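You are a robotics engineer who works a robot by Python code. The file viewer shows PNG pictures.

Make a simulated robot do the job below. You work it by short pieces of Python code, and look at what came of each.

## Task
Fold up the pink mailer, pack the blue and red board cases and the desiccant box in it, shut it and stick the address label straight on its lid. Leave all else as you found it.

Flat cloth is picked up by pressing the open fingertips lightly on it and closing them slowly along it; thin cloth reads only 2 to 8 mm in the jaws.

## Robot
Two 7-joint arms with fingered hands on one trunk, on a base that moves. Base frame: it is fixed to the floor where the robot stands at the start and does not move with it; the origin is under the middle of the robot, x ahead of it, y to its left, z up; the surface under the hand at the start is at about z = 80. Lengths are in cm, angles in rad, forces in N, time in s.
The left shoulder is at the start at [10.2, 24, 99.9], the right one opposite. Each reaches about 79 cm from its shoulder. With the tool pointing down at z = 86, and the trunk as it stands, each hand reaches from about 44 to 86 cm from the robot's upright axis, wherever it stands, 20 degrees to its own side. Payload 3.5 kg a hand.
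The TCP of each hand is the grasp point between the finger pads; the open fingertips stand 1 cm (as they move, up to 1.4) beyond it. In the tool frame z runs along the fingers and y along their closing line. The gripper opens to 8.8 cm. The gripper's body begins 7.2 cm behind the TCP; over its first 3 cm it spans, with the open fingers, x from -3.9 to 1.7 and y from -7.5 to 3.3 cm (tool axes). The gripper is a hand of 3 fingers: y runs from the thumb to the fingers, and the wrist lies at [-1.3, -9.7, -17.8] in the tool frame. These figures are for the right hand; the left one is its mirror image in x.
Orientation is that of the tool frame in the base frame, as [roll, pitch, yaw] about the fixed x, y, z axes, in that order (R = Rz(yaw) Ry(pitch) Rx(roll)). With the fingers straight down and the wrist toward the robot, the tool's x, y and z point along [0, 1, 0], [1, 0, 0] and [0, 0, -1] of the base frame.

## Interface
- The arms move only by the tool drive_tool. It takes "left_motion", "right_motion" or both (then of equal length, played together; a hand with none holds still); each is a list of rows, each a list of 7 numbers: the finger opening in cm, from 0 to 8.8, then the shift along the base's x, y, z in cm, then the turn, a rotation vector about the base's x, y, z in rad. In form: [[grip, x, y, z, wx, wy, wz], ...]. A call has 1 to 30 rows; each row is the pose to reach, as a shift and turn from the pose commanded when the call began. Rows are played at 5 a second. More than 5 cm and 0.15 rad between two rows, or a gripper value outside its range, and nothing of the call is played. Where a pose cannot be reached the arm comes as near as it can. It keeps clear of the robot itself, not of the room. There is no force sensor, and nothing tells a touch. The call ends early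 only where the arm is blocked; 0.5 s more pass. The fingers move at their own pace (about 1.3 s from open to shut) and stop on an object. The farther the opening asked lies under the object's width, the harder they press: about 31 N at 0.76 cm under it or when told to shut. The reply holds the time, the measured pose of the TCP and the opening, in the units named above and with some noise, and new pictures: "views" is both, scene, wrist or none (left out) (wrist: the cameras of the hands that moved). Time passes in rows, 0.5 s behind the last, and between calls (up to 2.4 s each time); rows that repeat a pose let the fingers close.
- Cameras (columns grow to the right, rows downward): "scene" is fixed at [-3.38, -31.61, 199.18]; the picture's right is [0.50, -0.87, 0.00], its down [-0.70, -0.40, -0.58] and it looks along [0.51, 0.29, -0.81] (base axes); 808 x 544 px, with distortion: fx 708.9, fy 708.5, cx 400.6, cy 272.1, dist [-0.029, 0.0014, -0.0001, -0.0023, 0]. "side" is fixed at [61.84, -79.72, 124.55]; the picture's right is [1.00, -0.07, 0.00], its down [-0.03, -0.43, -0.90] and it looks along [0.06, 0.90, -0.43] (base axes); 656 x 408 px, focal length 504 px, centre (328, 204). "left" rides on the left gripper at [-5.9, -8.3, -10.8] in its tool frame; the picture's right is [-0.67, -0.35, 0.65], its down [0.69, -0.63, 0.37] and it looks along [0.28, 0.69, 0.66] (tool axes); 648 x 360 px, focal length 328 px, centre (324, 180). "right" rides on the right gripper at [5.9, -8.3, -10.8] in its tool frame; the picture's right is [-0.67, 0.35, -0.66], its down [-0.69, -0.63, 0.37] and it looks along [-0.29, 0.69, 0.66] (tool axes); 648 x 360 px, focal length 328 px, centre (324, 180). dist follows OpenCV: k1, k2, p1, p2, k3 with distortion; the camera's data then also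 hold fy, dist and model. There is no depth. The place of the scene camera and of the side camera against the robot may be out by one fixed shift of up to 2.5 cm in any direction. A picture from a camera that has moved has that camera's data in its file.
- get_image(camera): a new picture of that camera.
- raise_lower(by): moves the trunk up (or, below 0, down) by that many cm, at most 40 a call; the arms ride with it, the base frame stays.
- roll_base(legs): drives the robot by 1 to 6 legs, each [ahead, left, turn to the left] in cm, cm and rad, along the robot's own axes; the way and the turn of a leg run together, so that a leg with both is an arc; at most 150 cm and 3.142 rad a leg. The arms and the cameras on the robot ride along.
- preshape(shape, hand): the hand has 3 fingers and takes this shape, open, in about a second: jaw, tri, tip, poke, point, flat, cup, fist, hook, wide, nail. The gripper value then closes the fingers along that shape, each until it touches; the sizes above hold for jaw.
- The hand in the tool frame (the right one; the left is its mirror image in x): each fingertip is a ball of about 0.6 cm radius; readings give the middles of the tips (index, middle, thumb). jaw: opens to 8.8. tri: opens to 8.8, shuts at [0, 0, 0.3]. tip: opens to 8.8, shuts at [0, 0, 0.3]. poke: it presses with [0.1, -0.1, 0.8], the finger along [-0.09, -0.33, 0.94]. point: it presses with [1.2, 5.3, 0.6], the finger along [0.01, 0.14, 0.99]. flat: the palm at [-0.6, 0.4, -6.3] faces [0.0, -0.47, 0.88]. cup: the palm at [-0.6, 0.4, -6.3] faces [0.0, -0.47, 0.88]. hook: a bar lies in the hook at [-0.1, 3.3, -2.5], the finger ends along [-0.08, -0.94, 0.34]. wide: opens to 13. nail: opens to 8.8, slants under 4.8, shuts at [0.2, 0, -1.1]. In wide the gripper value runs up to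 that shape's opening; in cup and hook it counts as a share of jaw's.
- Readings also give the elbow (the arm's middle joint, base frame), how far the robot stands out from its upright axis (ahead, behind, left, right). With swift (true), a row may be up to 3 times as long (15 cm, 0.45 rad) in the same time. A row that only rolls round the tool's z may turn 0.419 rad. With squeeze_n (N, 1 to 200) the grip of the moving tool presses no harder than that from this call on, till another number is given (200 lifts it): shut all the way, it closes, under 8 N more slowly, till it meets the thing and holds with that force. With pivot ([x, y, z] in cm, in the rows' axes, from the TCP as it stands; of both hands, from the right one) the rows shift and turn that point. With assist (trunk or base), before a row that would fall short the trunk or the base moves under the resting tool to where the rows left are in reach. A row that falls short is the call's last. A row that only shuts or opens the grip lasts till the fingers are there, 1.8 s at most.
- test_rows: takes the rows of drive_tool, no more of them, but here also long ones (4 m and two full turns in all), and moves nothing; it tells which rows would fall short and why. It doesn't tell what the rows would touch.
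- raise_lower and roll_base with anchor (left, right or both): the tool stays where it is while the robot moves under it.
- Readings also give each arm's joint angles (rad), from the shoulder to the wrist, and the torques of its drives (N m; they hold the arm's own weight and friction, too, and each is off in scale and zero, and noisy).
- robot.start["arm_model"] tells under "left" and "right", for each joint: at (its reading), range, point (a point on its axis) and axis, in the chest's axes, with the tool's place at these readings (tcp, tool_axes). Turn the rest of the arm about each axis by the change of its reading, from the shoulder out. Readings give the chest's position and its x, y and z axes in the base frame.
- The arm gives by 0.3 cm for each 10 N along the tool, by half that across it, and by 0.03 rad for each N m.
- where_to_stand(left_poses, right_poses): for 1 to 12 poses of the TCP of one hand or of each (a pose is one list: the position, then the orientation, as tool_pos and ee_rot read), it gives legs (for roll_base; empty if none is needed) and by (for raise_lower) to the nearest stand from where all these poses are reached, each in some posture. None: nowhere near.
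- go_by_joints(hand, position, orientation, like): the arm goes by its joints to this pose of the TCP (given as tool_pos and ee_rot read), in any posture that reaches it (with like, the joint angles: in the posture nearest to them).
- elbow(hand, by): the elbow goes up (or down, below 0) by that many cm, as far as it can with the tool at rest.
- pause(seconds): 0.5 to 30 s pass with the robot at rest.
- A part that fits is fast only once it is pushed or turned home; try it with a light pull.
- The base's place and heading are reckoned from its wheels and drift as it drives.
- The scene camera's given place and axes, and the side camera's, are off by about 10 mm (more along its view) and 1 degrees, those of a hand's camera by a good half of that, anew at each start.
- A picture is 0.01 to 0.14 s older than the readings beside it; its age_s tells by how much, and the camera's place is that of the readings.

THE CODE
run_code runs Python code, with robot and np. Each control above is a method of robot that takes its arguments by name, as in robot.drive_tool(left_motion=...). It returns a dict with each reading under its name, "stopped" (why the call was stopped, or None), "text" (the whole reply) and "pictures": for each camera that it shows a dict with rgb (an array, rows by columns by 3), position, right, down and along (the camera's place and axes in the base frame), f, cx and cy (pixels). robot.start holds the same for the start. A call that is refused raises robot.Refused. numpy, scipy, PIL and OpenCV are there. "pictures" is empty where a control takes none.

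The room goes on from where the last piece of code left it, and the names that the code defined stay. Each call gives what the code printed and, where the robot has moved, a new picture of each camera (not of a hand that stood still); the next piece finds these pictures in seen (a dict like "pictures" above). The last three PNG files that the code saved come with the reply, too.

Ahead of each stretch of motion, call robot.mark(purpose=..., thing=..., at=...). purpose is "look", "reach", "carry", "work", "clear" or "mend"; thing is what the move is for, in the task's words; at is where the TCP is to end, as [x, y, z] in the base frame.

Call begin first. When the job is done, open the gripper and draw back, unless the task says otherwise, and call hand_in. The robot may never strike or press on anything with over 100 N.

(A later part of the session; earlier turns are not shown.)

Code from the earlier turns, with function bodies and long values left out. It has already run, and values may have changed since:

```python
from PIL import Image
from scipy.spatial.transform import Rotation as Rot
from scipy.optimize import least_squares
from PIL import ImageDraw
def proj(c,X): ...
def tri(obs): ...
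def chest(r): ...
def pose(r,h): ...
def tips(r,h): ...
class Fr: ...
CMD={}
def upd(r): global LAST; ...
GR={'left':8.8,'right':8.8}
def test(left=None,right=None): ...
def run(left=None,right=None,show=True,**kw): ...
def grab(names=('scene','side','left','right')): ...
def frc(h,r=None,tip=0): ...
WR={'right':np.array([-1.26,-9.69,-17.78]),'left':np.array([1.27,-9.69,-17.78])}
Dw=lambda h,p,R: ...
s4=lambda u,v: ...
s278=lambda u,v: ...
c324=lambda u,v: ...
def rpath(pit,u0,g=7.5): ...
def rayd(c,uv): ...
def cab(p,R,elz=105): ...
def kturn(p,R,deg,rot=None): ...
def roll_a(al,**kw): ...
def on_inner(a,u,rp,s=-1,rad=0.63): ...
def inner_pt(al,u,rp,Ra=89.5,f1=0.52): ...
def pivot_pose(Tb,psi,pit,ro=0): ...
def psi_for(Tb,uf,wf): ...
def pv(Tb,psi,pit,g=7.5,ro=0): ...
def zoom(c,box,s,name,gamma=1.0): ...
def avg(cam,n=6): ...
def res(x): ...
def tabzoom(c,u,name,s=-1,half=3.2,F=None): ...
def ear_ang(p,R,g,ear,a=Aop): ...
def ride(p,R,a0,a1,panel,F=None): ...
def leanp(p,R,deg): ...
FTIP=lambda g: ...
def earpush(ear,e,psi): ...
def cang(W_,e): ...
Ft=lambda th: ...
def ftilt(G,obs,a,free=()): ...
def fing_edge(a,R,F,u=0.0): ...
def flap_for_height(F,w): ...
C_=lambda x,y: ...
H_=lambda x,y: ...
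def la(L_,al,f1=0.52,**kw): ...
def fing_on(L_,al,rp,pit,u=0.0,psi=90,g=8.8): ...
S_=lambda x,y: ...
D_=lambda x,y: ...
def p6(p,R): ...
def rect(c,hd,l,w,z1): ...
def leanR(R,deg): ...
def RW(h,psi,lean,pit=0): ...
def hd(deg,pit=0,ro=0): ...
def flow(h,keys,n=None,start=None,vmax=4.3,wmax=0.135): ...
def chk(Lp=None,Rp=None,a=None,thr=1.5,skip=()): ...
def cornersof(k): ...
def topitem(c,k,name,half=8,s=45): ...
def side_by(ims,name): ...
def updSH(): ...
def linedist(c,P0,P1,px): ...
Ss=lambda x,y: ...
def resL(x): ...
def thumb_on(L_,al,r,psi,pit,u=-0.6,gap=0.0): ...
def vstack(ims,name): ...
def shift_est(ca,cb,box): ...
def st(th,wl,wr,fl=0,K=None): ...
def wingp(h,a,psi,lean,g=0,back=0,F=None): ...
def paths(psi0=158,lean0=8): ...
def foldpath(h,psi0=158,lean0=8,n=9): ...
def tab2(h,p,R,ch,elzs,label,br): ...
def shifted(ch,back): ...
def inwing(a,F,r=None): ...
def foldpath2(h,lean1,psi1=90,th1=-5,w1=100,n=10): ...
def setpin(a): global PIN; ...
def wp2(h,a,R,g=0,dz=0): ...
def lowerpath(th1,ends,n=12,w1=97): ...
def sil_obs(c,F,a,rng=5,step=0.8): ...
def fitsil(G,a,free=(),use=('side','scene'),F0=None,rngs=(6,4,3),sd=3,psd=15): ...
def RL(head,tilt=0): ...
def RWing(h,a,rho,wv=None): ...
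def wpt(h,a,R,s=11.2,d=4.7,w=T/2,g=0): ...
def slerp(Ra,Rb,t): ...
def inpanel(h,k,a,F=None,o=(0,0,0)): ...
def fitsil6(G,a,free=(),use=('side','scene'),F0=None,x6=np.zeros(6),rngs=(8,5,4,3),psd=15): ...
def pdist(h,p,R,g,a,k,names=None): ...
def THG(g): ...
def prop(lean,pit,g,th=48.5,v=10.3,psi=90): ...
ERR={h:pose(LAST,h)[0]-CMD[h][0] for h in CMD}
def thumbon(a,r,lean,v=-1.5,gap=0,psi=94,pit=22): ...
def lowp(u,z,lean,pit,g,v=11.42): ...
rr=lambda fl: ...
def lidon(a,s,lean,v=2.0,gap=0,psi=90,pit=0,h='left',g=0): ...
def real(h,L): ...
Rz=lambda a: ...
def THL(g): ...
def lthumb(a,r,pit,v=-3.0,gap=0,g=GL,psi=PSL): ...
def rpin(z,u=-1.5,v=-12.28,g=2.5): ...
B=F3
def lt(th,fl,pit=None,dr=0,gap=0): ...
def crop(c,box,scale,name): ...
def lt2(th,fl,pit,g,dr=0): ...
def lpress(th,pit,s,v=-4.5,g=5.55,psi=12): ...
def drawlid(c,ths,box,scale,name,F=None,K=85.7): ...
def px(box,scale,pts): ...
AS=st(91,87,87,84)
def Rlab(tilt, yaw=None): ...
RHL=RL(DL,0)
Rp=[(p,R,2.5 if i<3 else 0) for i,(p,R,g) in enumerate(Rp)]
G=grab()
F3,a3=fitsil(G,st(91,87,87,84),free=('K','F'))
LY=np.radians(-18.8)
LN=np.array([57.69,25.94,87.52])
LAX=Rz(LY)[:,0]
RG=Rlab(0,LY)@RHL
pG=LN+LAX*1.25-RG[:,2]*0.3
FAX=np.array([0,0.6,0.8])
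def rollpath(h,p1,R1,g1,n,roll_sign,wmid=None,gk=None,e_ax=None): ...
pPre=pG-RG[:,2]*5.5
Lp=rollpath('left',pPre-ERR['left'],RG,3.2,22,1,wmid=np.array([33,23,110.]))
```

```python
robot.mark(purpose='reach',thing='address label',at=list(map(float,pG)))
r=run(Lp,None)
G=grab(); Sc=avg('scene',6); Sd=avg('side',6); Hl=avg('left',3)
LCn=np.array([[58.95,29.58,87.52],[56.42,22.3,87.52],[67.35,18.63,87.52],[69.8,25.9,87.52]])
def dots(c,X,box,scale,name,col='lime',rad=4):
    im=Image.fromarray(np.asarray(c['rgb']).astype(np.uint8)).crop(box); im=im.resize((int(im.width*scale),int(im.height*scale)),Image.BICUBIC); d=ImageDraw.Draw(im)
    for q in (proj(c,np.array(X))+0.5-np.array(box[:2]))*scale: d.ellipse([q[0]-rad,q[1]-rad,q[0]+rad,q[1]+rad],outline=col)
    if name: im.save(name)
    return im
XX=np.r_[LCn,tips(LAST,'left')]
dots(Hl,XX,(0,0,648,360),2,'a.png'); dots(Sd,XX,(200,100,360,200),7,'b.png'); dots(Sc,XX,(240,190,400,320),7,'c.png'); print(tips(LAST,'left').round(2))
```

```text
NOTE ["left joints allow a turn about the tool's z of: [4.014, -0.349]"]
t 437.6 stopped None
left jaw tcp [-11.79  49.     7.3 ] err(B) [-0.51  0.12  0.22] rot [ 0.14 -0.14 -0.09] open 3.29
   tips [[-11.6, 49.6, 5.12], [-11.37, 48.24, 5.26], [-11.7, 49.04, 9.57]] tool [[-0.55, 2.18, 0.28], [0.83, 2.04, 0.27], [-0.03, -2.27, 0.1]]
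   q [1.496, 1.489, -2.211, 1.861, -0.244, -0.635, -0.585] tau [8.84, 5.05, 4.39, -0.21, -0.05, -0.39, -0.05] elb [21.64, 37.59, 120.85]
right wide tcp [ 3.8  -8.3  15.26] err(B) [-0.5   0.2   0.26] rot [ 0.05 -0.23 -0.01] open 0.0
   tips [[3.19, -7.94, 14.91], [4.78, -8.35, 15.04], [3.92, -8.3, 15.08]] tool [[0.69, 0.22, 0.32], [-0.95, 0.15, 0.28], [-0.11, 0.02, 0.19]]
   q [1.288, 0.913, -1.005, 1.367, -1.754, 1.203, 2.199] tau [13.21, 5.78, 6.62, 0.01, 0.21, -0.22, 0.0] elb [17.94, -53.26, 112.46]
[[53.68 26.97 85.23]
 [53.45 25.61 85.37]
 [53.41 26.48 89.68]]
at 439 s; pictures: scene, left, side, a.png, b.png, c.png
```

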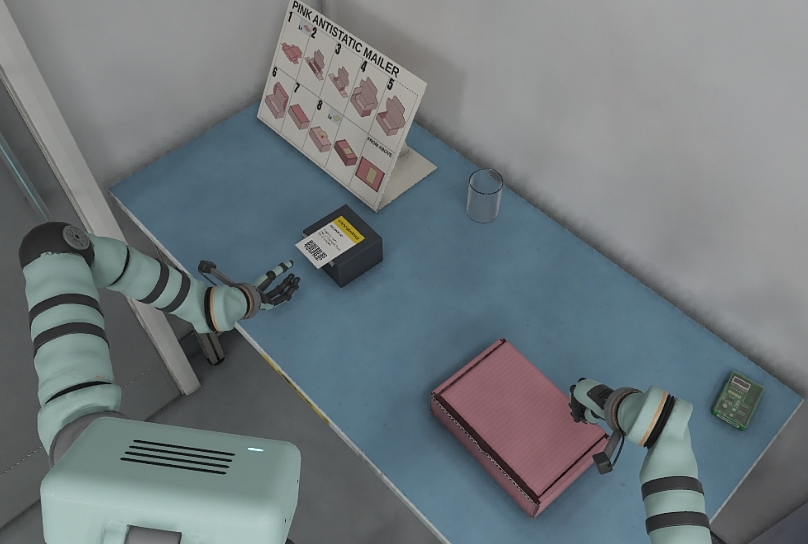

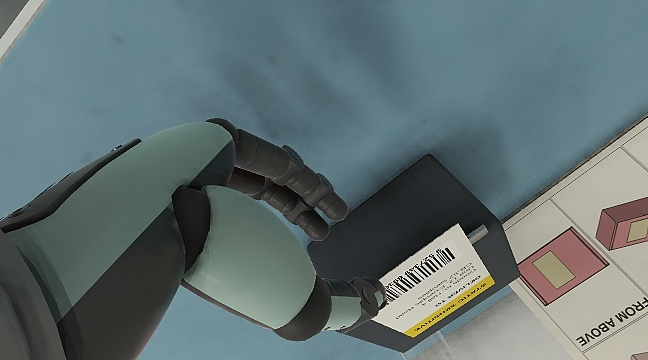

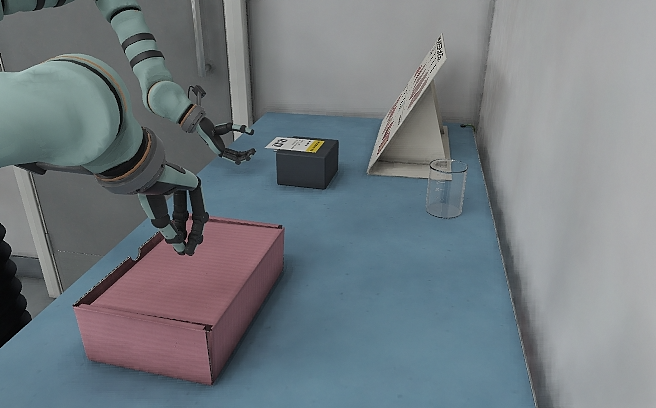

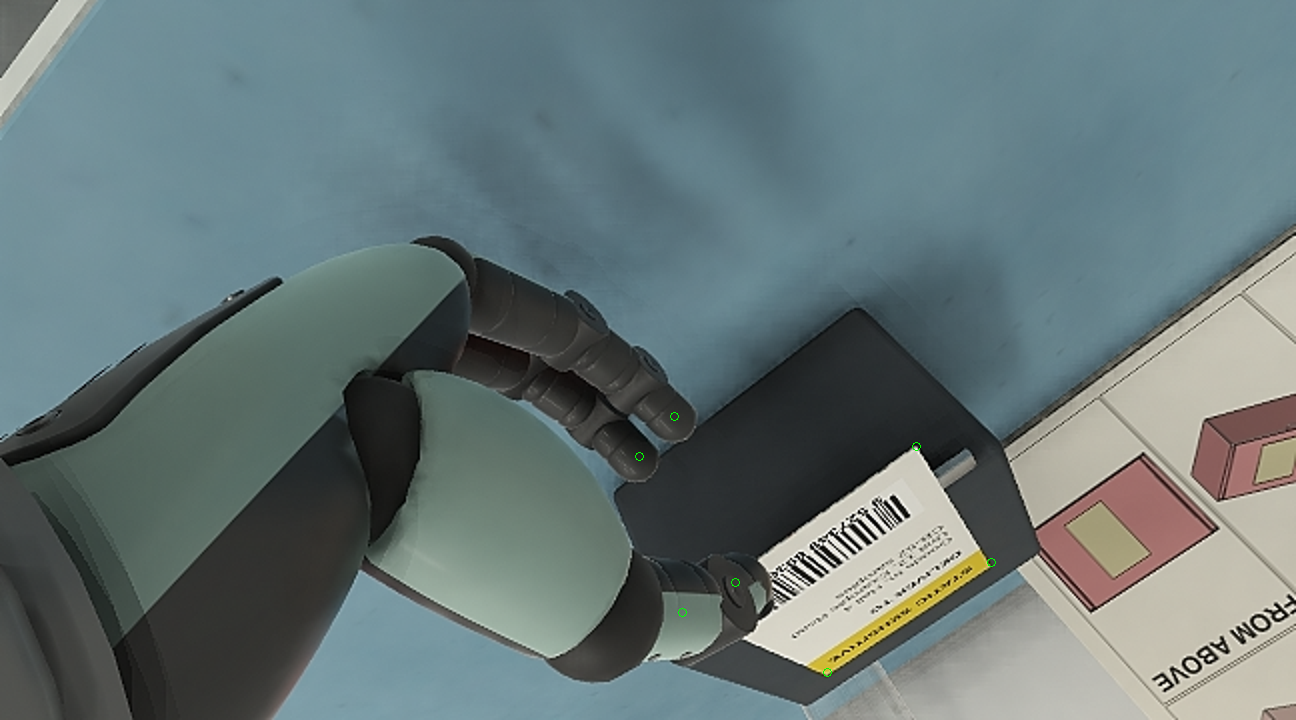

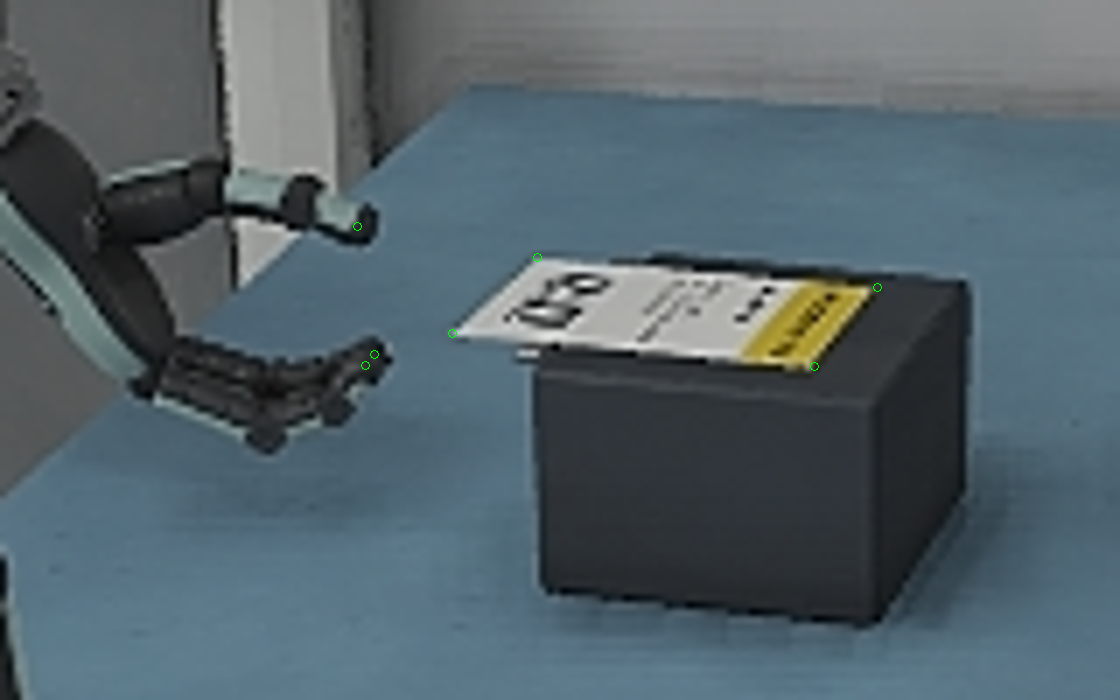

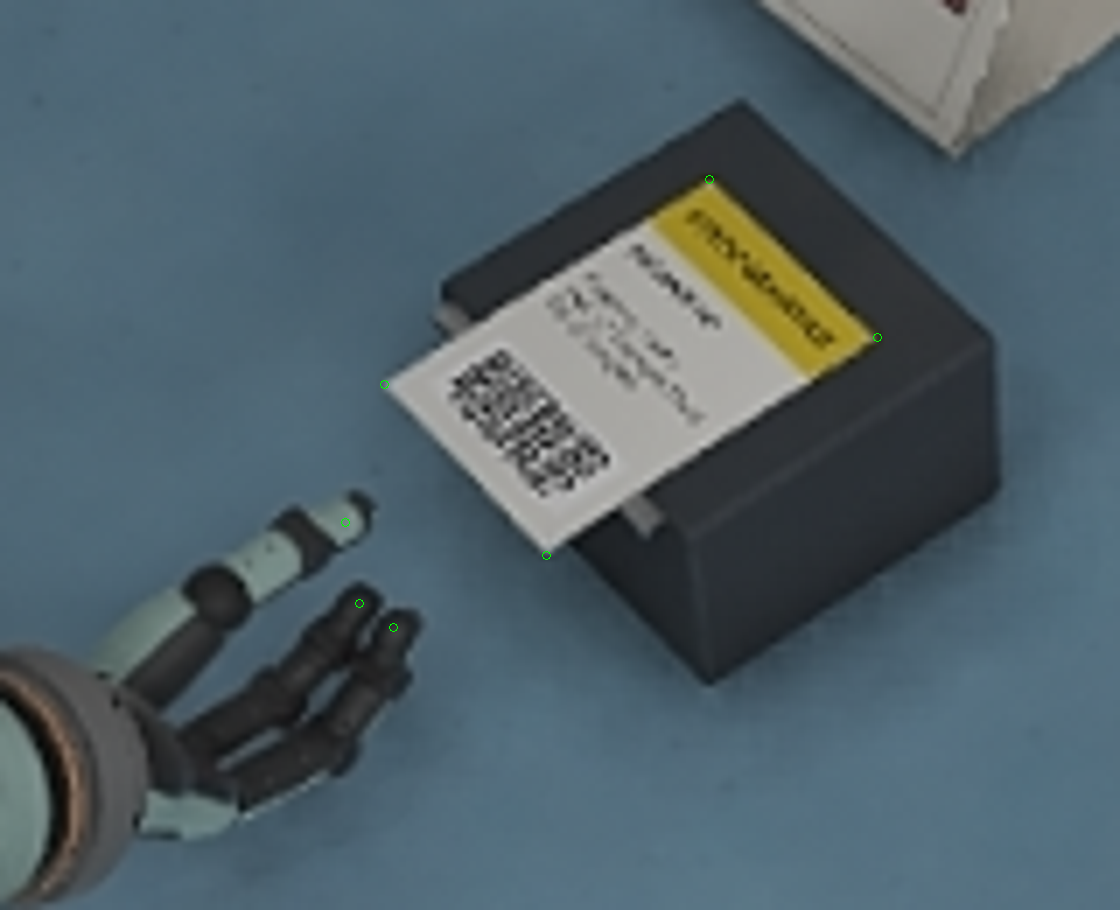

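```python
ERR['left']=B.R@np.array([-0.55,0.1,0.22])
pG=LN+LAX*1.25-RG[:,2]*0.3+np.array([0,0,0.0])
Lp=flow('left',[(pG-ERR['left'],RG,3.2)],n=4)
Lp+=[(Lp[-1][0],RG,0)]
robot.mark(purpose='reach',thing='address label',at=list(map(float,pG)))
r=run(Lp,None,squeeze_n=12)
Sc=avg('scene',4); Sd=avg('side',4); Hl=avg('left',2)
XX=np.r_[LCn,tips(LAST,'left')]
dots(Hl,XX,(0,0,648,360),2,'a.png'); dots(Sd,XX,(200,100,360,200),7,'b.png'); dots(Sc,XX,(240,190,400,320),7,'c.png'); print(tips(LAST,'left').round(2), (tips(LAST,'left')-LN)@Rz(LY))
```

```text
NOTE ["left joints allow a turn about the tool's z of: [4.014, -0.349]"]
t 442.4 stopped None
left jaw tcp [-6.56 49.63  7.32] err(B) [-0.59 -0.16  0.13] rot [ 0.07 -0.09 -0.09] open 0.0
   tips [[-6.35, 50.18, 6.97], [-6.03, 48.72, 6.98], [-6.4, 49.64, 8.11]] tool [[-0.51, 0.35, 0.31], [0.99, 0.34, 0.36], [0.02, -0.79, 0.16]]
   q [1.511, 1.363, -2.18, 1.67, -0.201, -0.522, -0.6] tau [10.48, 4.97, 4.96, -0.9, -0.15, -0.43, -0.06] elb [24.83, 35.3, 119.89]
right wide tcp [ 3.8  -8.3  15.26] err(B) [-0.5   0.2   0.26] rot [ 0.05 -0.23 -0.01] open 0.0
   tips [[3.19, -7.94, 14.91], [4.78, -8.35, 15.04], [3.92, -8.3, 15.08]] tool [[0.69, 0.22, 0.32], [-0.95, 0.15, 0.28], [-0.11, 0.02, 0.19]]
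   q [1.286, 0.913, -1.005, 1.367, -1.754, 1.203, 2.199] tau [13.53, 5.84, 6.43, 0.4, 0.15, -0.22, 0.01] elb [18.03, -52.9, 112.51]
[[58.84 25.81 87.08]
 [58.65 24.32 87.09]
 [58.6  25.3  88.22]] [[ 1.13  0.24 -0.44]
 [ 1.44 -1.23 -0.43]
 [ 1.07 -0.31  0.7 ]]
at 443 s; pictures: scene, left, side, a.png, b.png, c.png
```

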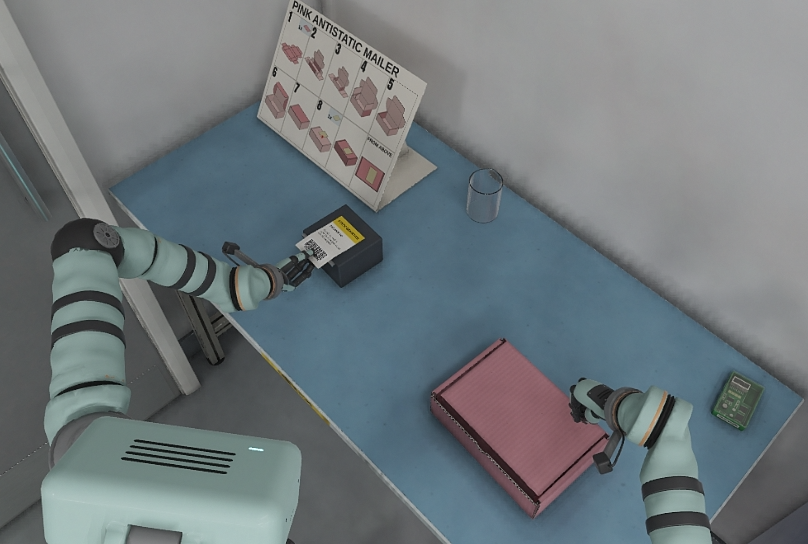

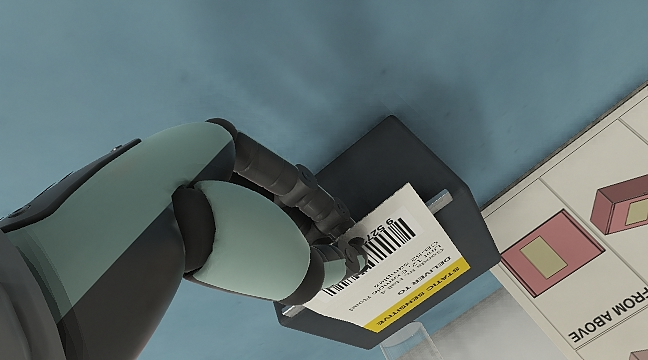

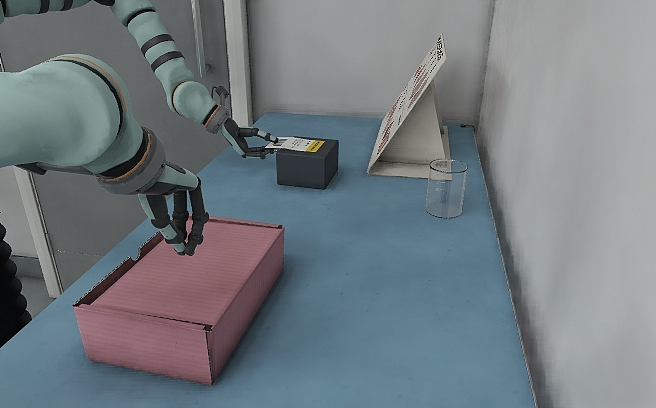

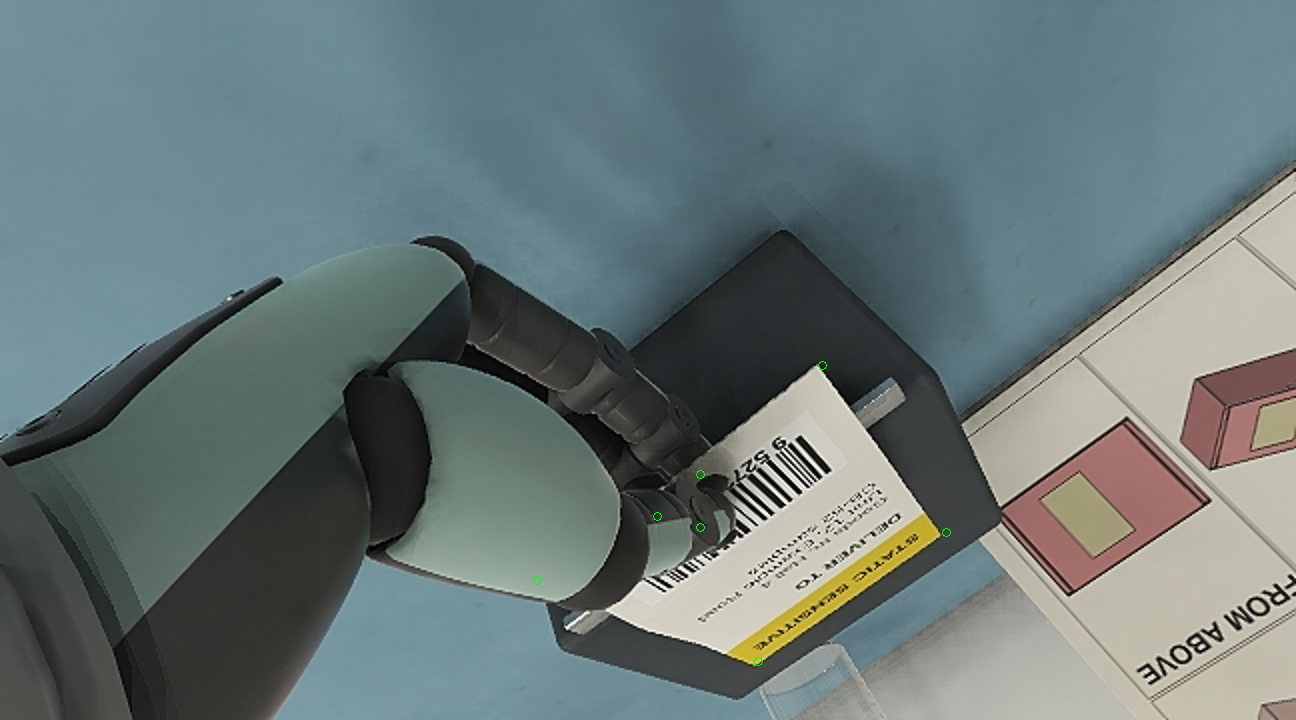

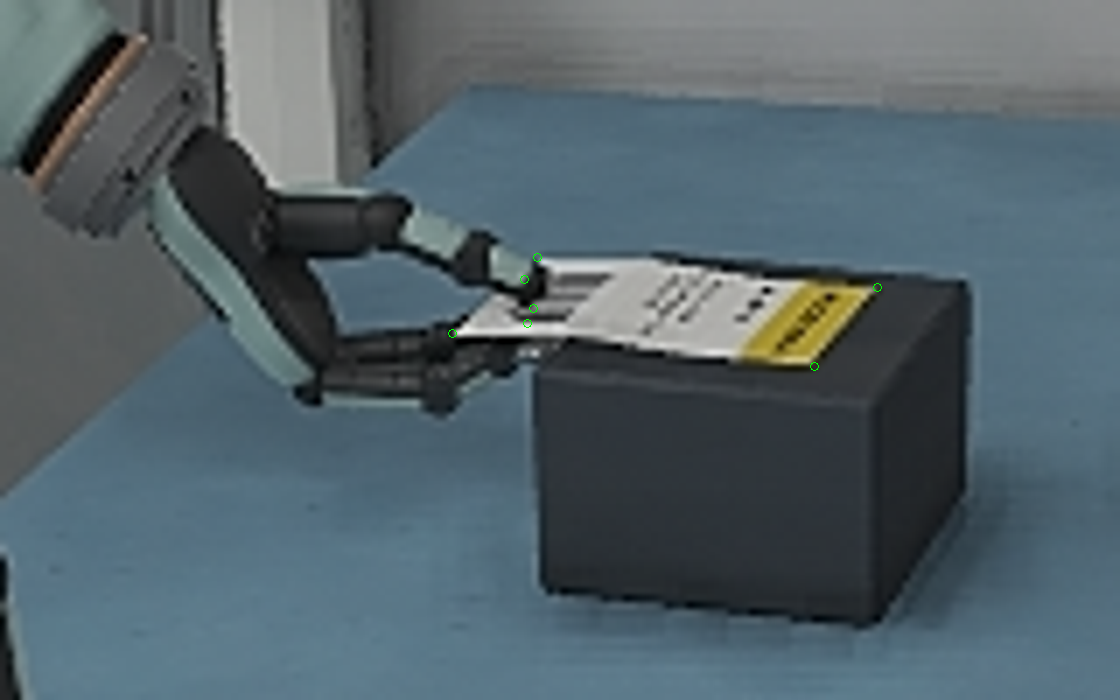

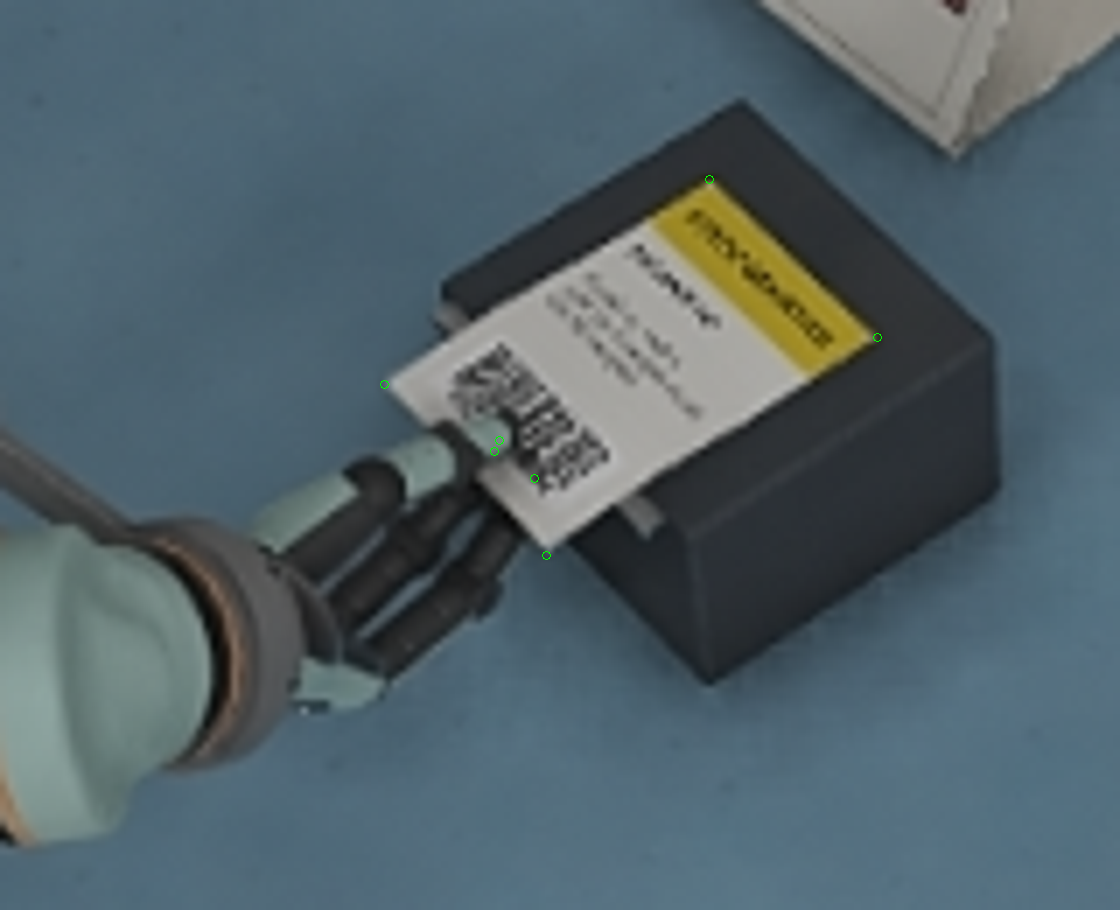

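```python
p0=CMD['left'][0]
Lp=flow('left',[(p0-LAX*0.7+[0,0,2.6],RG,0)],n=4)
robot.mark(purpose='carry',thing='address label',at=list(map(float,Lp[-1][0])))
r=run(Lp,None)
Sc=avg('scene',3); Sd=avg('side',3); Hl=avg('left',1)
XX=np.r_[LCn,tips(LAST,'left')]
dots(Hl,XX,(0,0,648,360),2,'a.png'); dots(Sd,XX,(200,100,360,200),7,'b.png'); dots(Sc,XX,(240,190,400,320),7,'c.png'); print((tips(LAST,'left')-LN)@Rz(LY), frc('left'))
```

```text
NOTE ["left joints allow a turn about the tool's z of: [4.014, -0.349]"]
t 444.4 stopped None
left jaw tcp [-7.17 49.94  9.97] err(B) [-0.5   0.15  0.18] rot [ 0.09 -0.15 -0.04] open 0.0
   tips [[-7.01, 50.56, 9.68], [-6.74, 49.05, 9.76], [-7.0, 50.1, 10.52]] tool [[-0.58, 0.29, 0.27], [0.95, 0.21, 0.26], [-0.13, -0.55, 0.2]]
   q [1.606, 1.426, -2.231, 1.742, -0.14, -0.504, -0.674] tau [9.42, 4.11, 4.98, -1.14, -0.16, -0.32, -0.02] elb [23.53, 36.03, 121.68]
right wide tcp [ 3.8  -8.3  15.25] err(B) [-0.5   0.2   0.25] rot [ 0.05 -0.23 -0.01] open 0.0
   tips [[3.19, -7.94, 14.9], [4.78, -8.35, 15.03], [3.92, -8.3, 15.07]] tool [[0.69, 0.22, 0.32], [-0.95, 0.15, 0.28], [-0.11, 0.02, 0.19]]
   q [1.288, 0.913, -1.005, 1.367, -1.754, 1.203, 2.199] tau [13.72, 6.29, 6.77, 0.53, 0.15, -0.27, 0.03] elb [18.03, -52.9, 112.51]
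[[ 0.47  0.62  2.27]
 [ 0.73 -0.89  2.35]
 [ 0.48  0.16  3.11]] [ 0.68 -0.61 -6.1 ]
at 445 s; pictures: scene, left, side, a.png, b.png, c.png
```

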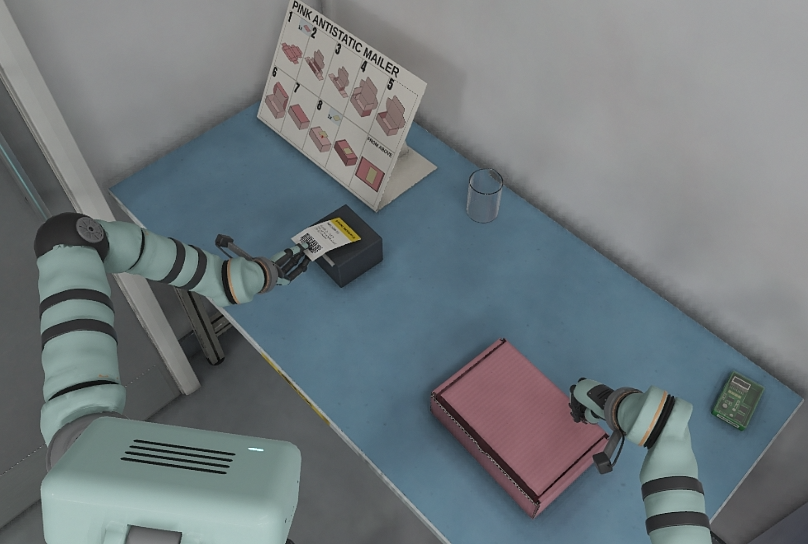

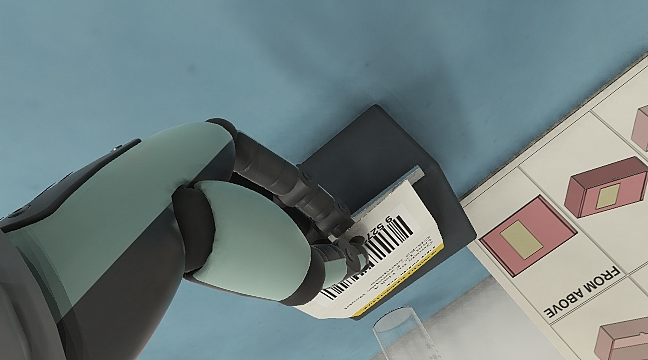

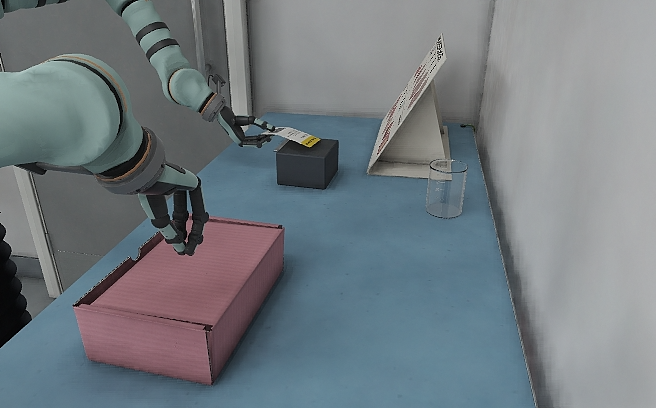

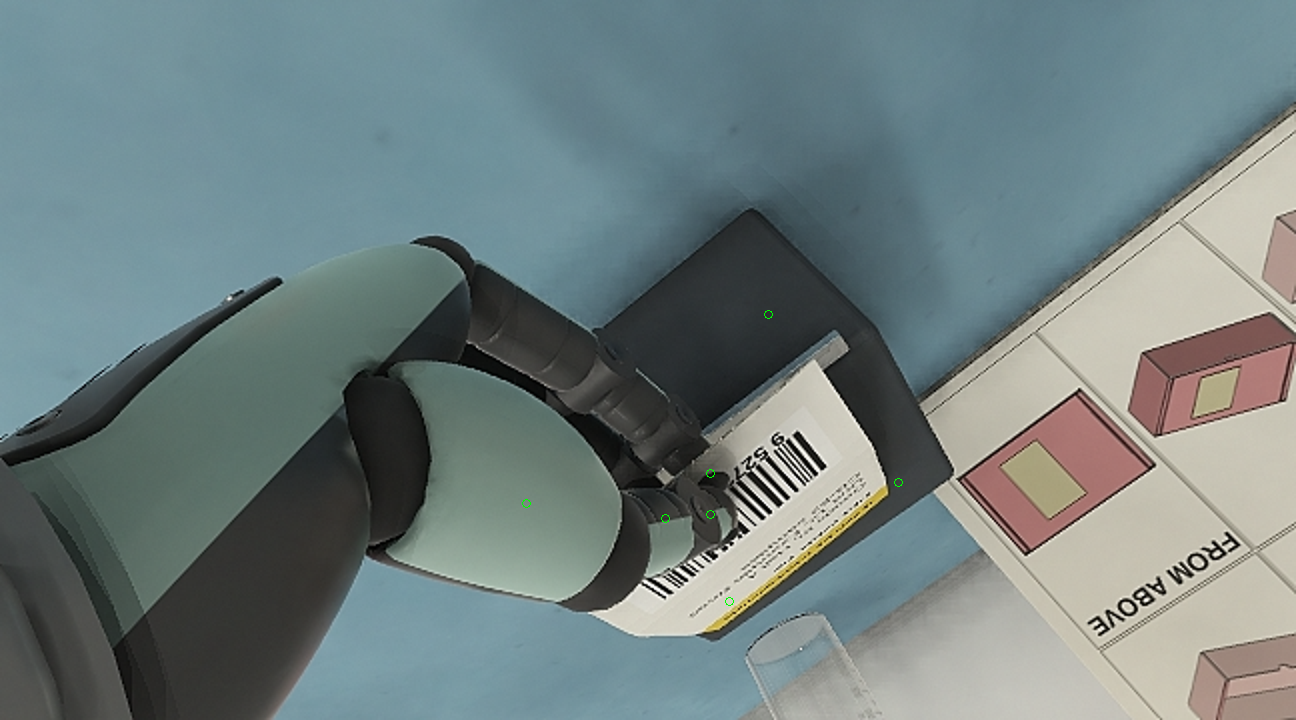

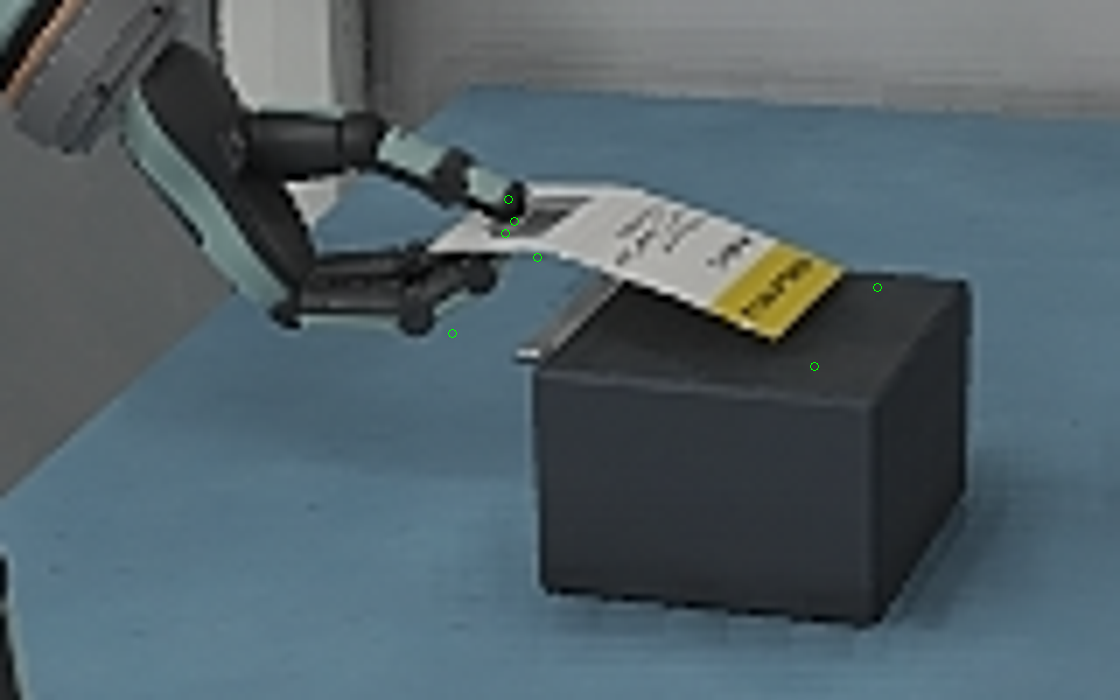

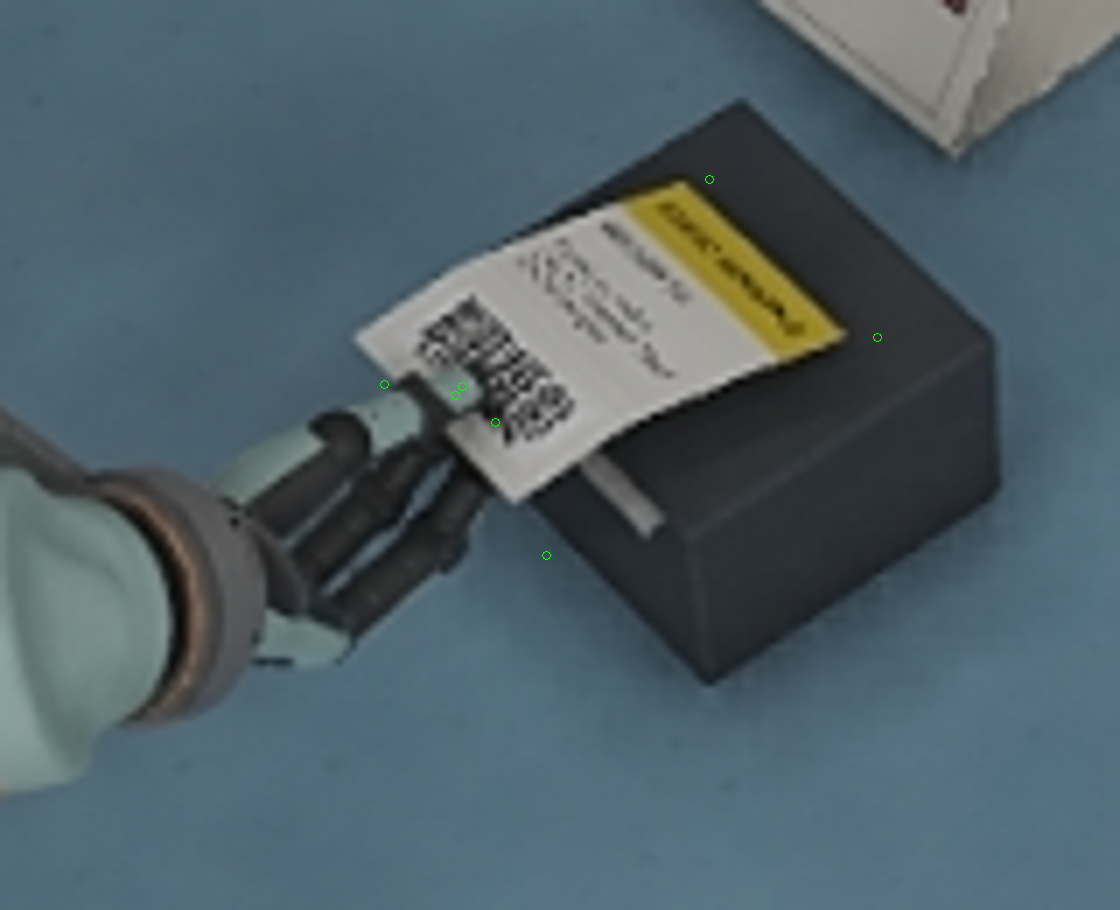

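```python
uc=px((240,190),7,[(353,340),(516,503),(848,333),(683,180)]); us=px((200,100),7,[None or (515,183),(428,249),(774,342),(846,272)])
pL,RLn=pose(LAST,'left')
for a_,b_ in zip(uc,us):
    X,e=tri([(Sc,a_),(Sd,b_)]); print(((X-LN)@Rz(LY)).round(2),e)
# chain model of the label, in the label frame that rides with the hand
LW,LL=7.65,11.45
def chainpts(x):
    o=x[:3]; R=Rot.from_euler('ZYX',x[3:6],degrees=True).as_matrix(); out=[]; c=np.array(o,float); d=R
    for k in range(4):
        out.append([c+d[:,1]*LW/2,c-d[:,1]*LW/2])
        if k<3:
            if k>0: d=d@Rot.from_euler('y',x[5+k],degrees=True).as_matrix(); 
            c=c+d[:,0]*LL/3
    return np.array(out)
Hf=lambda p,R:(p,R@RHL.T)
def labw(x,p,R):
    o,M=Hf(p,R); return o+chainpts(x)@M.T
obsL=[(Sc,(0,0),uc[0]),(Sc,(0,1),uc[1]),(Sc,(3,1),uc[2]),(Sc,(3,0),uc[3]),(Sd,(0,1),us[1]),(Sd,(3,1),us[2]),(Sd,(3,0),us[3]),
      (Sc,(1,0),px((240,190),7,[(458,267)])[0]),(Sc,(1,1),px((240,190),7,[(620,430)])[0]),(Sd,(1,0),px((200,100),7,[(624,184)])[0]),(Sd,(1,1),px((200,100),7,[(547,253)])[0]),
      (Hl,(0,0),px((0,0),2,[(816,361)])[0]),(Hl,(3,0),px((0,0),2,[(889,494)])[0]),(Hl,(3,1),px((0,0),2,[(704,635)])[0]),(Hl,(1,0),px((0,0),2,[(872,441)])[0])]
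def fitlab(obsL,x0,p,R):
    def res(x):
        W=labw(x,p,R); return np.concatenate([(np.ravel(proj(c,W[k][None]))-uv)/(3 if c['rgb'].shape[1]==648 else 0.5) for c,k,uv in obsL])
    s=least_squares(res,x0,loss='soft_l1'); print('x',s.x.round(2),'rms %.2f'%np.sqrt(np.mean(s.fun**2))); print(s.fun.round(1)); return s.x
xl=fitlab(obsL,np.array([-1,0,0.1,0,-5,0,22,5.]),pL,RLn); print(chainpts(xl).round(2))
```

```text
[-0.63  3.84  2.51] [array([0. , 0.1]), array([ 0.1, -0.1])]
[-0.66 -3.76  2.69] [array([-0.1,  0.5]), array([ 0.3, -0.3])]
[10.41 -3.86  0.85] [array([-0.2,  1. ]), array([ 0.7, -0.6])]
[10.54  3.88  0.53] [array([-0.1,  0.6]), array([ 0.4, -0.4])]
x [-1.02  0.12 -0.02 -0.6  -3.19 -1.81 18.77  0.  ] rms 1.26
[-0.8  0.4 -1.4  1.4 -0.2  2.3  0.2  1.5 -0.  -0.5  1.3 -1.1  0.2 -1.1  1.4  0.   1.6 -0.   0.9  0.8 -0.4 -0.5 -0.   0.2  1.7 -1.   3.4 -2.9  0.6  0.5]
[[[-0.97  3.94 -0.14]
  [-1.07 -3.7   0.1 ]]

 [[ 2.84  3.9   0.07]
  [ 2.74 -3.74  0.31]]

 [[ 6.51  3.83 -0.95]
  [ 6.42 -3.82 -0.71]]

 [[10.19  3.75 -1.98]
  [10.1  -3.9  -1.73]]]
at 445 s; pictures: none, as the robot has not moved
```

```python
B=Fr(F3.o,F3.yaw); AS=st(91,87,87,84,K=85.9)
VT=-1.8; UF=6.45
def lidz(u): return 7.81-(8.58-u)*np.sin(np.radians(1.0))
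def Rplace(tilt,x): # hand orientation that makes the label's near strip square to the box, tilted far end down
    Rn=Rot.from_euler('ZYX',[x[3],0,x[5]],degrees=True).as_matrix()
    return Rlab(tilt)@Rn.T@RHL
def pplace(R,x,far):
    W=labw(x,np.zeros(3),R); return B.w(far)-W[3].mean(0)
RT=Rplace(15,xl); pT=pplace(RT,xl,(UF,VT,lidz(UF)+2.0)); print(B.l(pT),B.l(labw(xl,pT,RT).reshape(-1,3)).round(2))
p0=CMD['left'][0]
Lp=flow('left',[(p0+[-1.2,-2.5,3.2],RG,0),(np.array([51,1,97.]),slerp(RG,RT,0.55),0),(pT-ERR['left']+B.R@[0,4,1.2],RT,0),(pT-ERR['left'],RT,0)],vmax=3.8)
chk(real('left',Lp),None,AS,thr=3,skip=('label',)); print([round(float(labw(xl,p+ERR['left'],R)[...,2].min()),1) for p,R,g in Lp]); test(Lp,None);
```

```text
[-2.87 -1.89 14.19] [[-3.85  2.04 14.44]
 [-3.86 -5.61 14.44]
 [-0.11  2.04 13.65]
 [-0.13 -5.61 13.66]
 [ 3.17  2.03 11.71]
 [ 3.16 -5.62 11.72]
 [ 6.46  2.02  9.77]
 [ 6.44 -5.62  9.77]]
0 L [-7.4 48.6 11.9] Dw41 [] 
1 L [-7.6 46.  13.7] Dw39 [] 
2 L [-7.6 42.9 14.7] Dw37 [] 
3 L [-7.5 39.4 15.5] Dw36 [] 
4 L [-7.2 35.8 16.2] Dw34 [] 
5 L [-6.9 31.9 16.7] Dw34 [] 
6 L [-6.6 28.2 17. ] Dw33 [] 
7 L [-6.2 24.5 17.1] Dw34 [] 
8 L [-5.7 21.  17.1] Dw35 [] 
9 L [-5.2 17.4 16.9] Dw36 [] 
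10 L [-4.5 13.9 16.7] Dw38 [] 
11 L [-3.9 10.3 16.4] Dw40 [] 
12 L [-3.4  6.8 16. ] Dw42 [] 
13 L [-3.   3.3 15.6] Dw44 [] 
14 L [-2.8 -0.2 14.8] Dw46 [] 
15 L [-2.9 -1.9 14.2] Dw47 [] 
[90.1, 91.7, 92.5, 93.1, 93.6, 93.9, 94.0, 93.9, 93.7, 93.4, 93.0, 92.5, 91.9, 91.3, 90.5, 89.9]
every row is in reach
left fingertips at the last pose, as now bent (base frame): [[45.3, -24.1, 94.0], [45.2, -25.6, 94.0], [45.4, -24.6, 94.7]]
at 447 s; pictures: scene, side
```

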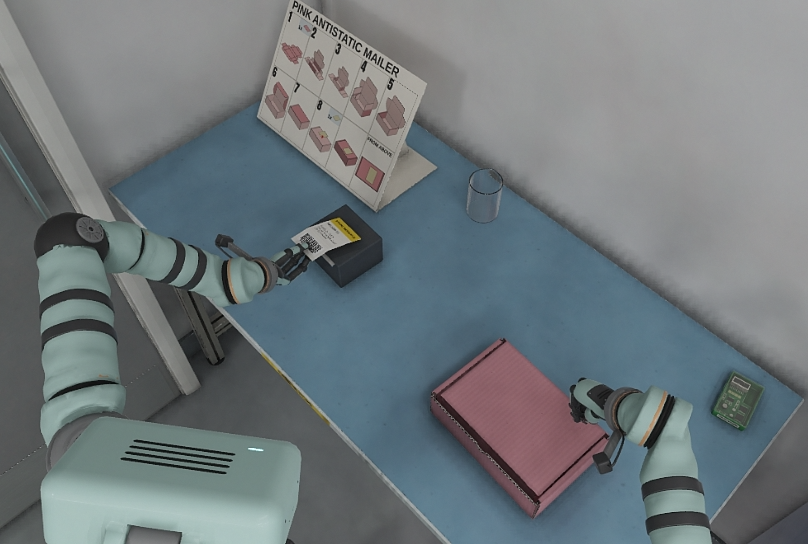

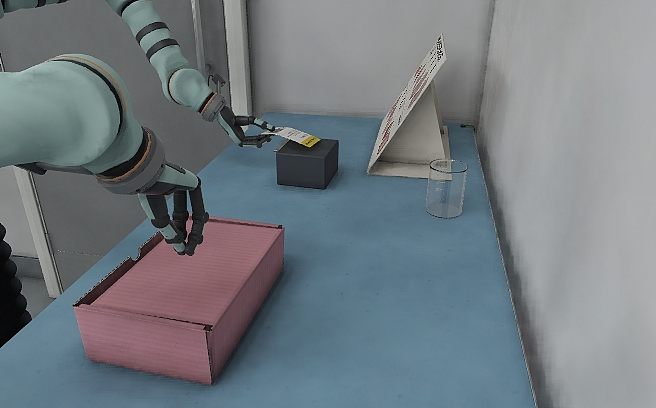

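```python
robot.mark(purpose='carry',thing='address label',at=list(map(float,pT)))
r=run(Lp,None)
Sc=avg('scene',5); Sd=avg('side',5); Hl=avg('left',2); Hr=avg('right',2)
pL,RLn=pose(LAST,'left'); XX=labw(xl,pL,RLn).reshape(-1,3)
dots(Hr,XX,(0,0,648,360),2,'a.png'); dots(Sd,XX,(90,190,290,340),6,'b.png'); dots(Sc,XX,(460,350,600,480),8,'c.png');
```

```text
NOTE ["left joints allow a turn about the tool's z of: [0.524, -3.491]"]
t 451.4 stopped None
left jaw tcp [-2.94 -2.07 14.11] err(B) [-0.63 -0.08  0.14] rot [ 0.01 -0.29  0.04] open 0.0
   tips [[-2.94, -1.63, 13.73], [-2.62, -2.76, 13.96], [-2.68, -1.97, 14.55]] tool [[-0.4, 0.38, 0.18], [0.75, 0.04, 0.22], [-0.09, -0.49, 0.16]]
   q [1.983, 0.192, -1.883, 1.497, 1.534, -1.361, -0.848] tau [13.3, 6.11, 5.11, -1.6, -0.24, -0.25, 0.01] elb [29.85, 0.14, 123.7]
right wide tcp [ 3.88 -8.47 15.21] err(B) [-0.41 -0.    0.21] rot [ 0.16 -0.26 -0.07] open 0.0
   tips [[3.27, -8.11, 14.86], [4.85, -8.52, 14.99], [4.0, -8.47, 15.03]] tool [[0.69, 0.22, 0.32], [-0.95, 0.15, 0.28], [-0.11, 0.02, 0.19]]
   q [1.281, 0.908, -1.007, 1.361, -1.754, 1.197, 2.197] tau [13.47, 5.71, 6.36, 0.38, 0.17, -0.21, 0.0] elb [17.7, -52.74, 112.71]
at 453 s; pictures: scene, left, side, a.png, b.png, c.png
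```

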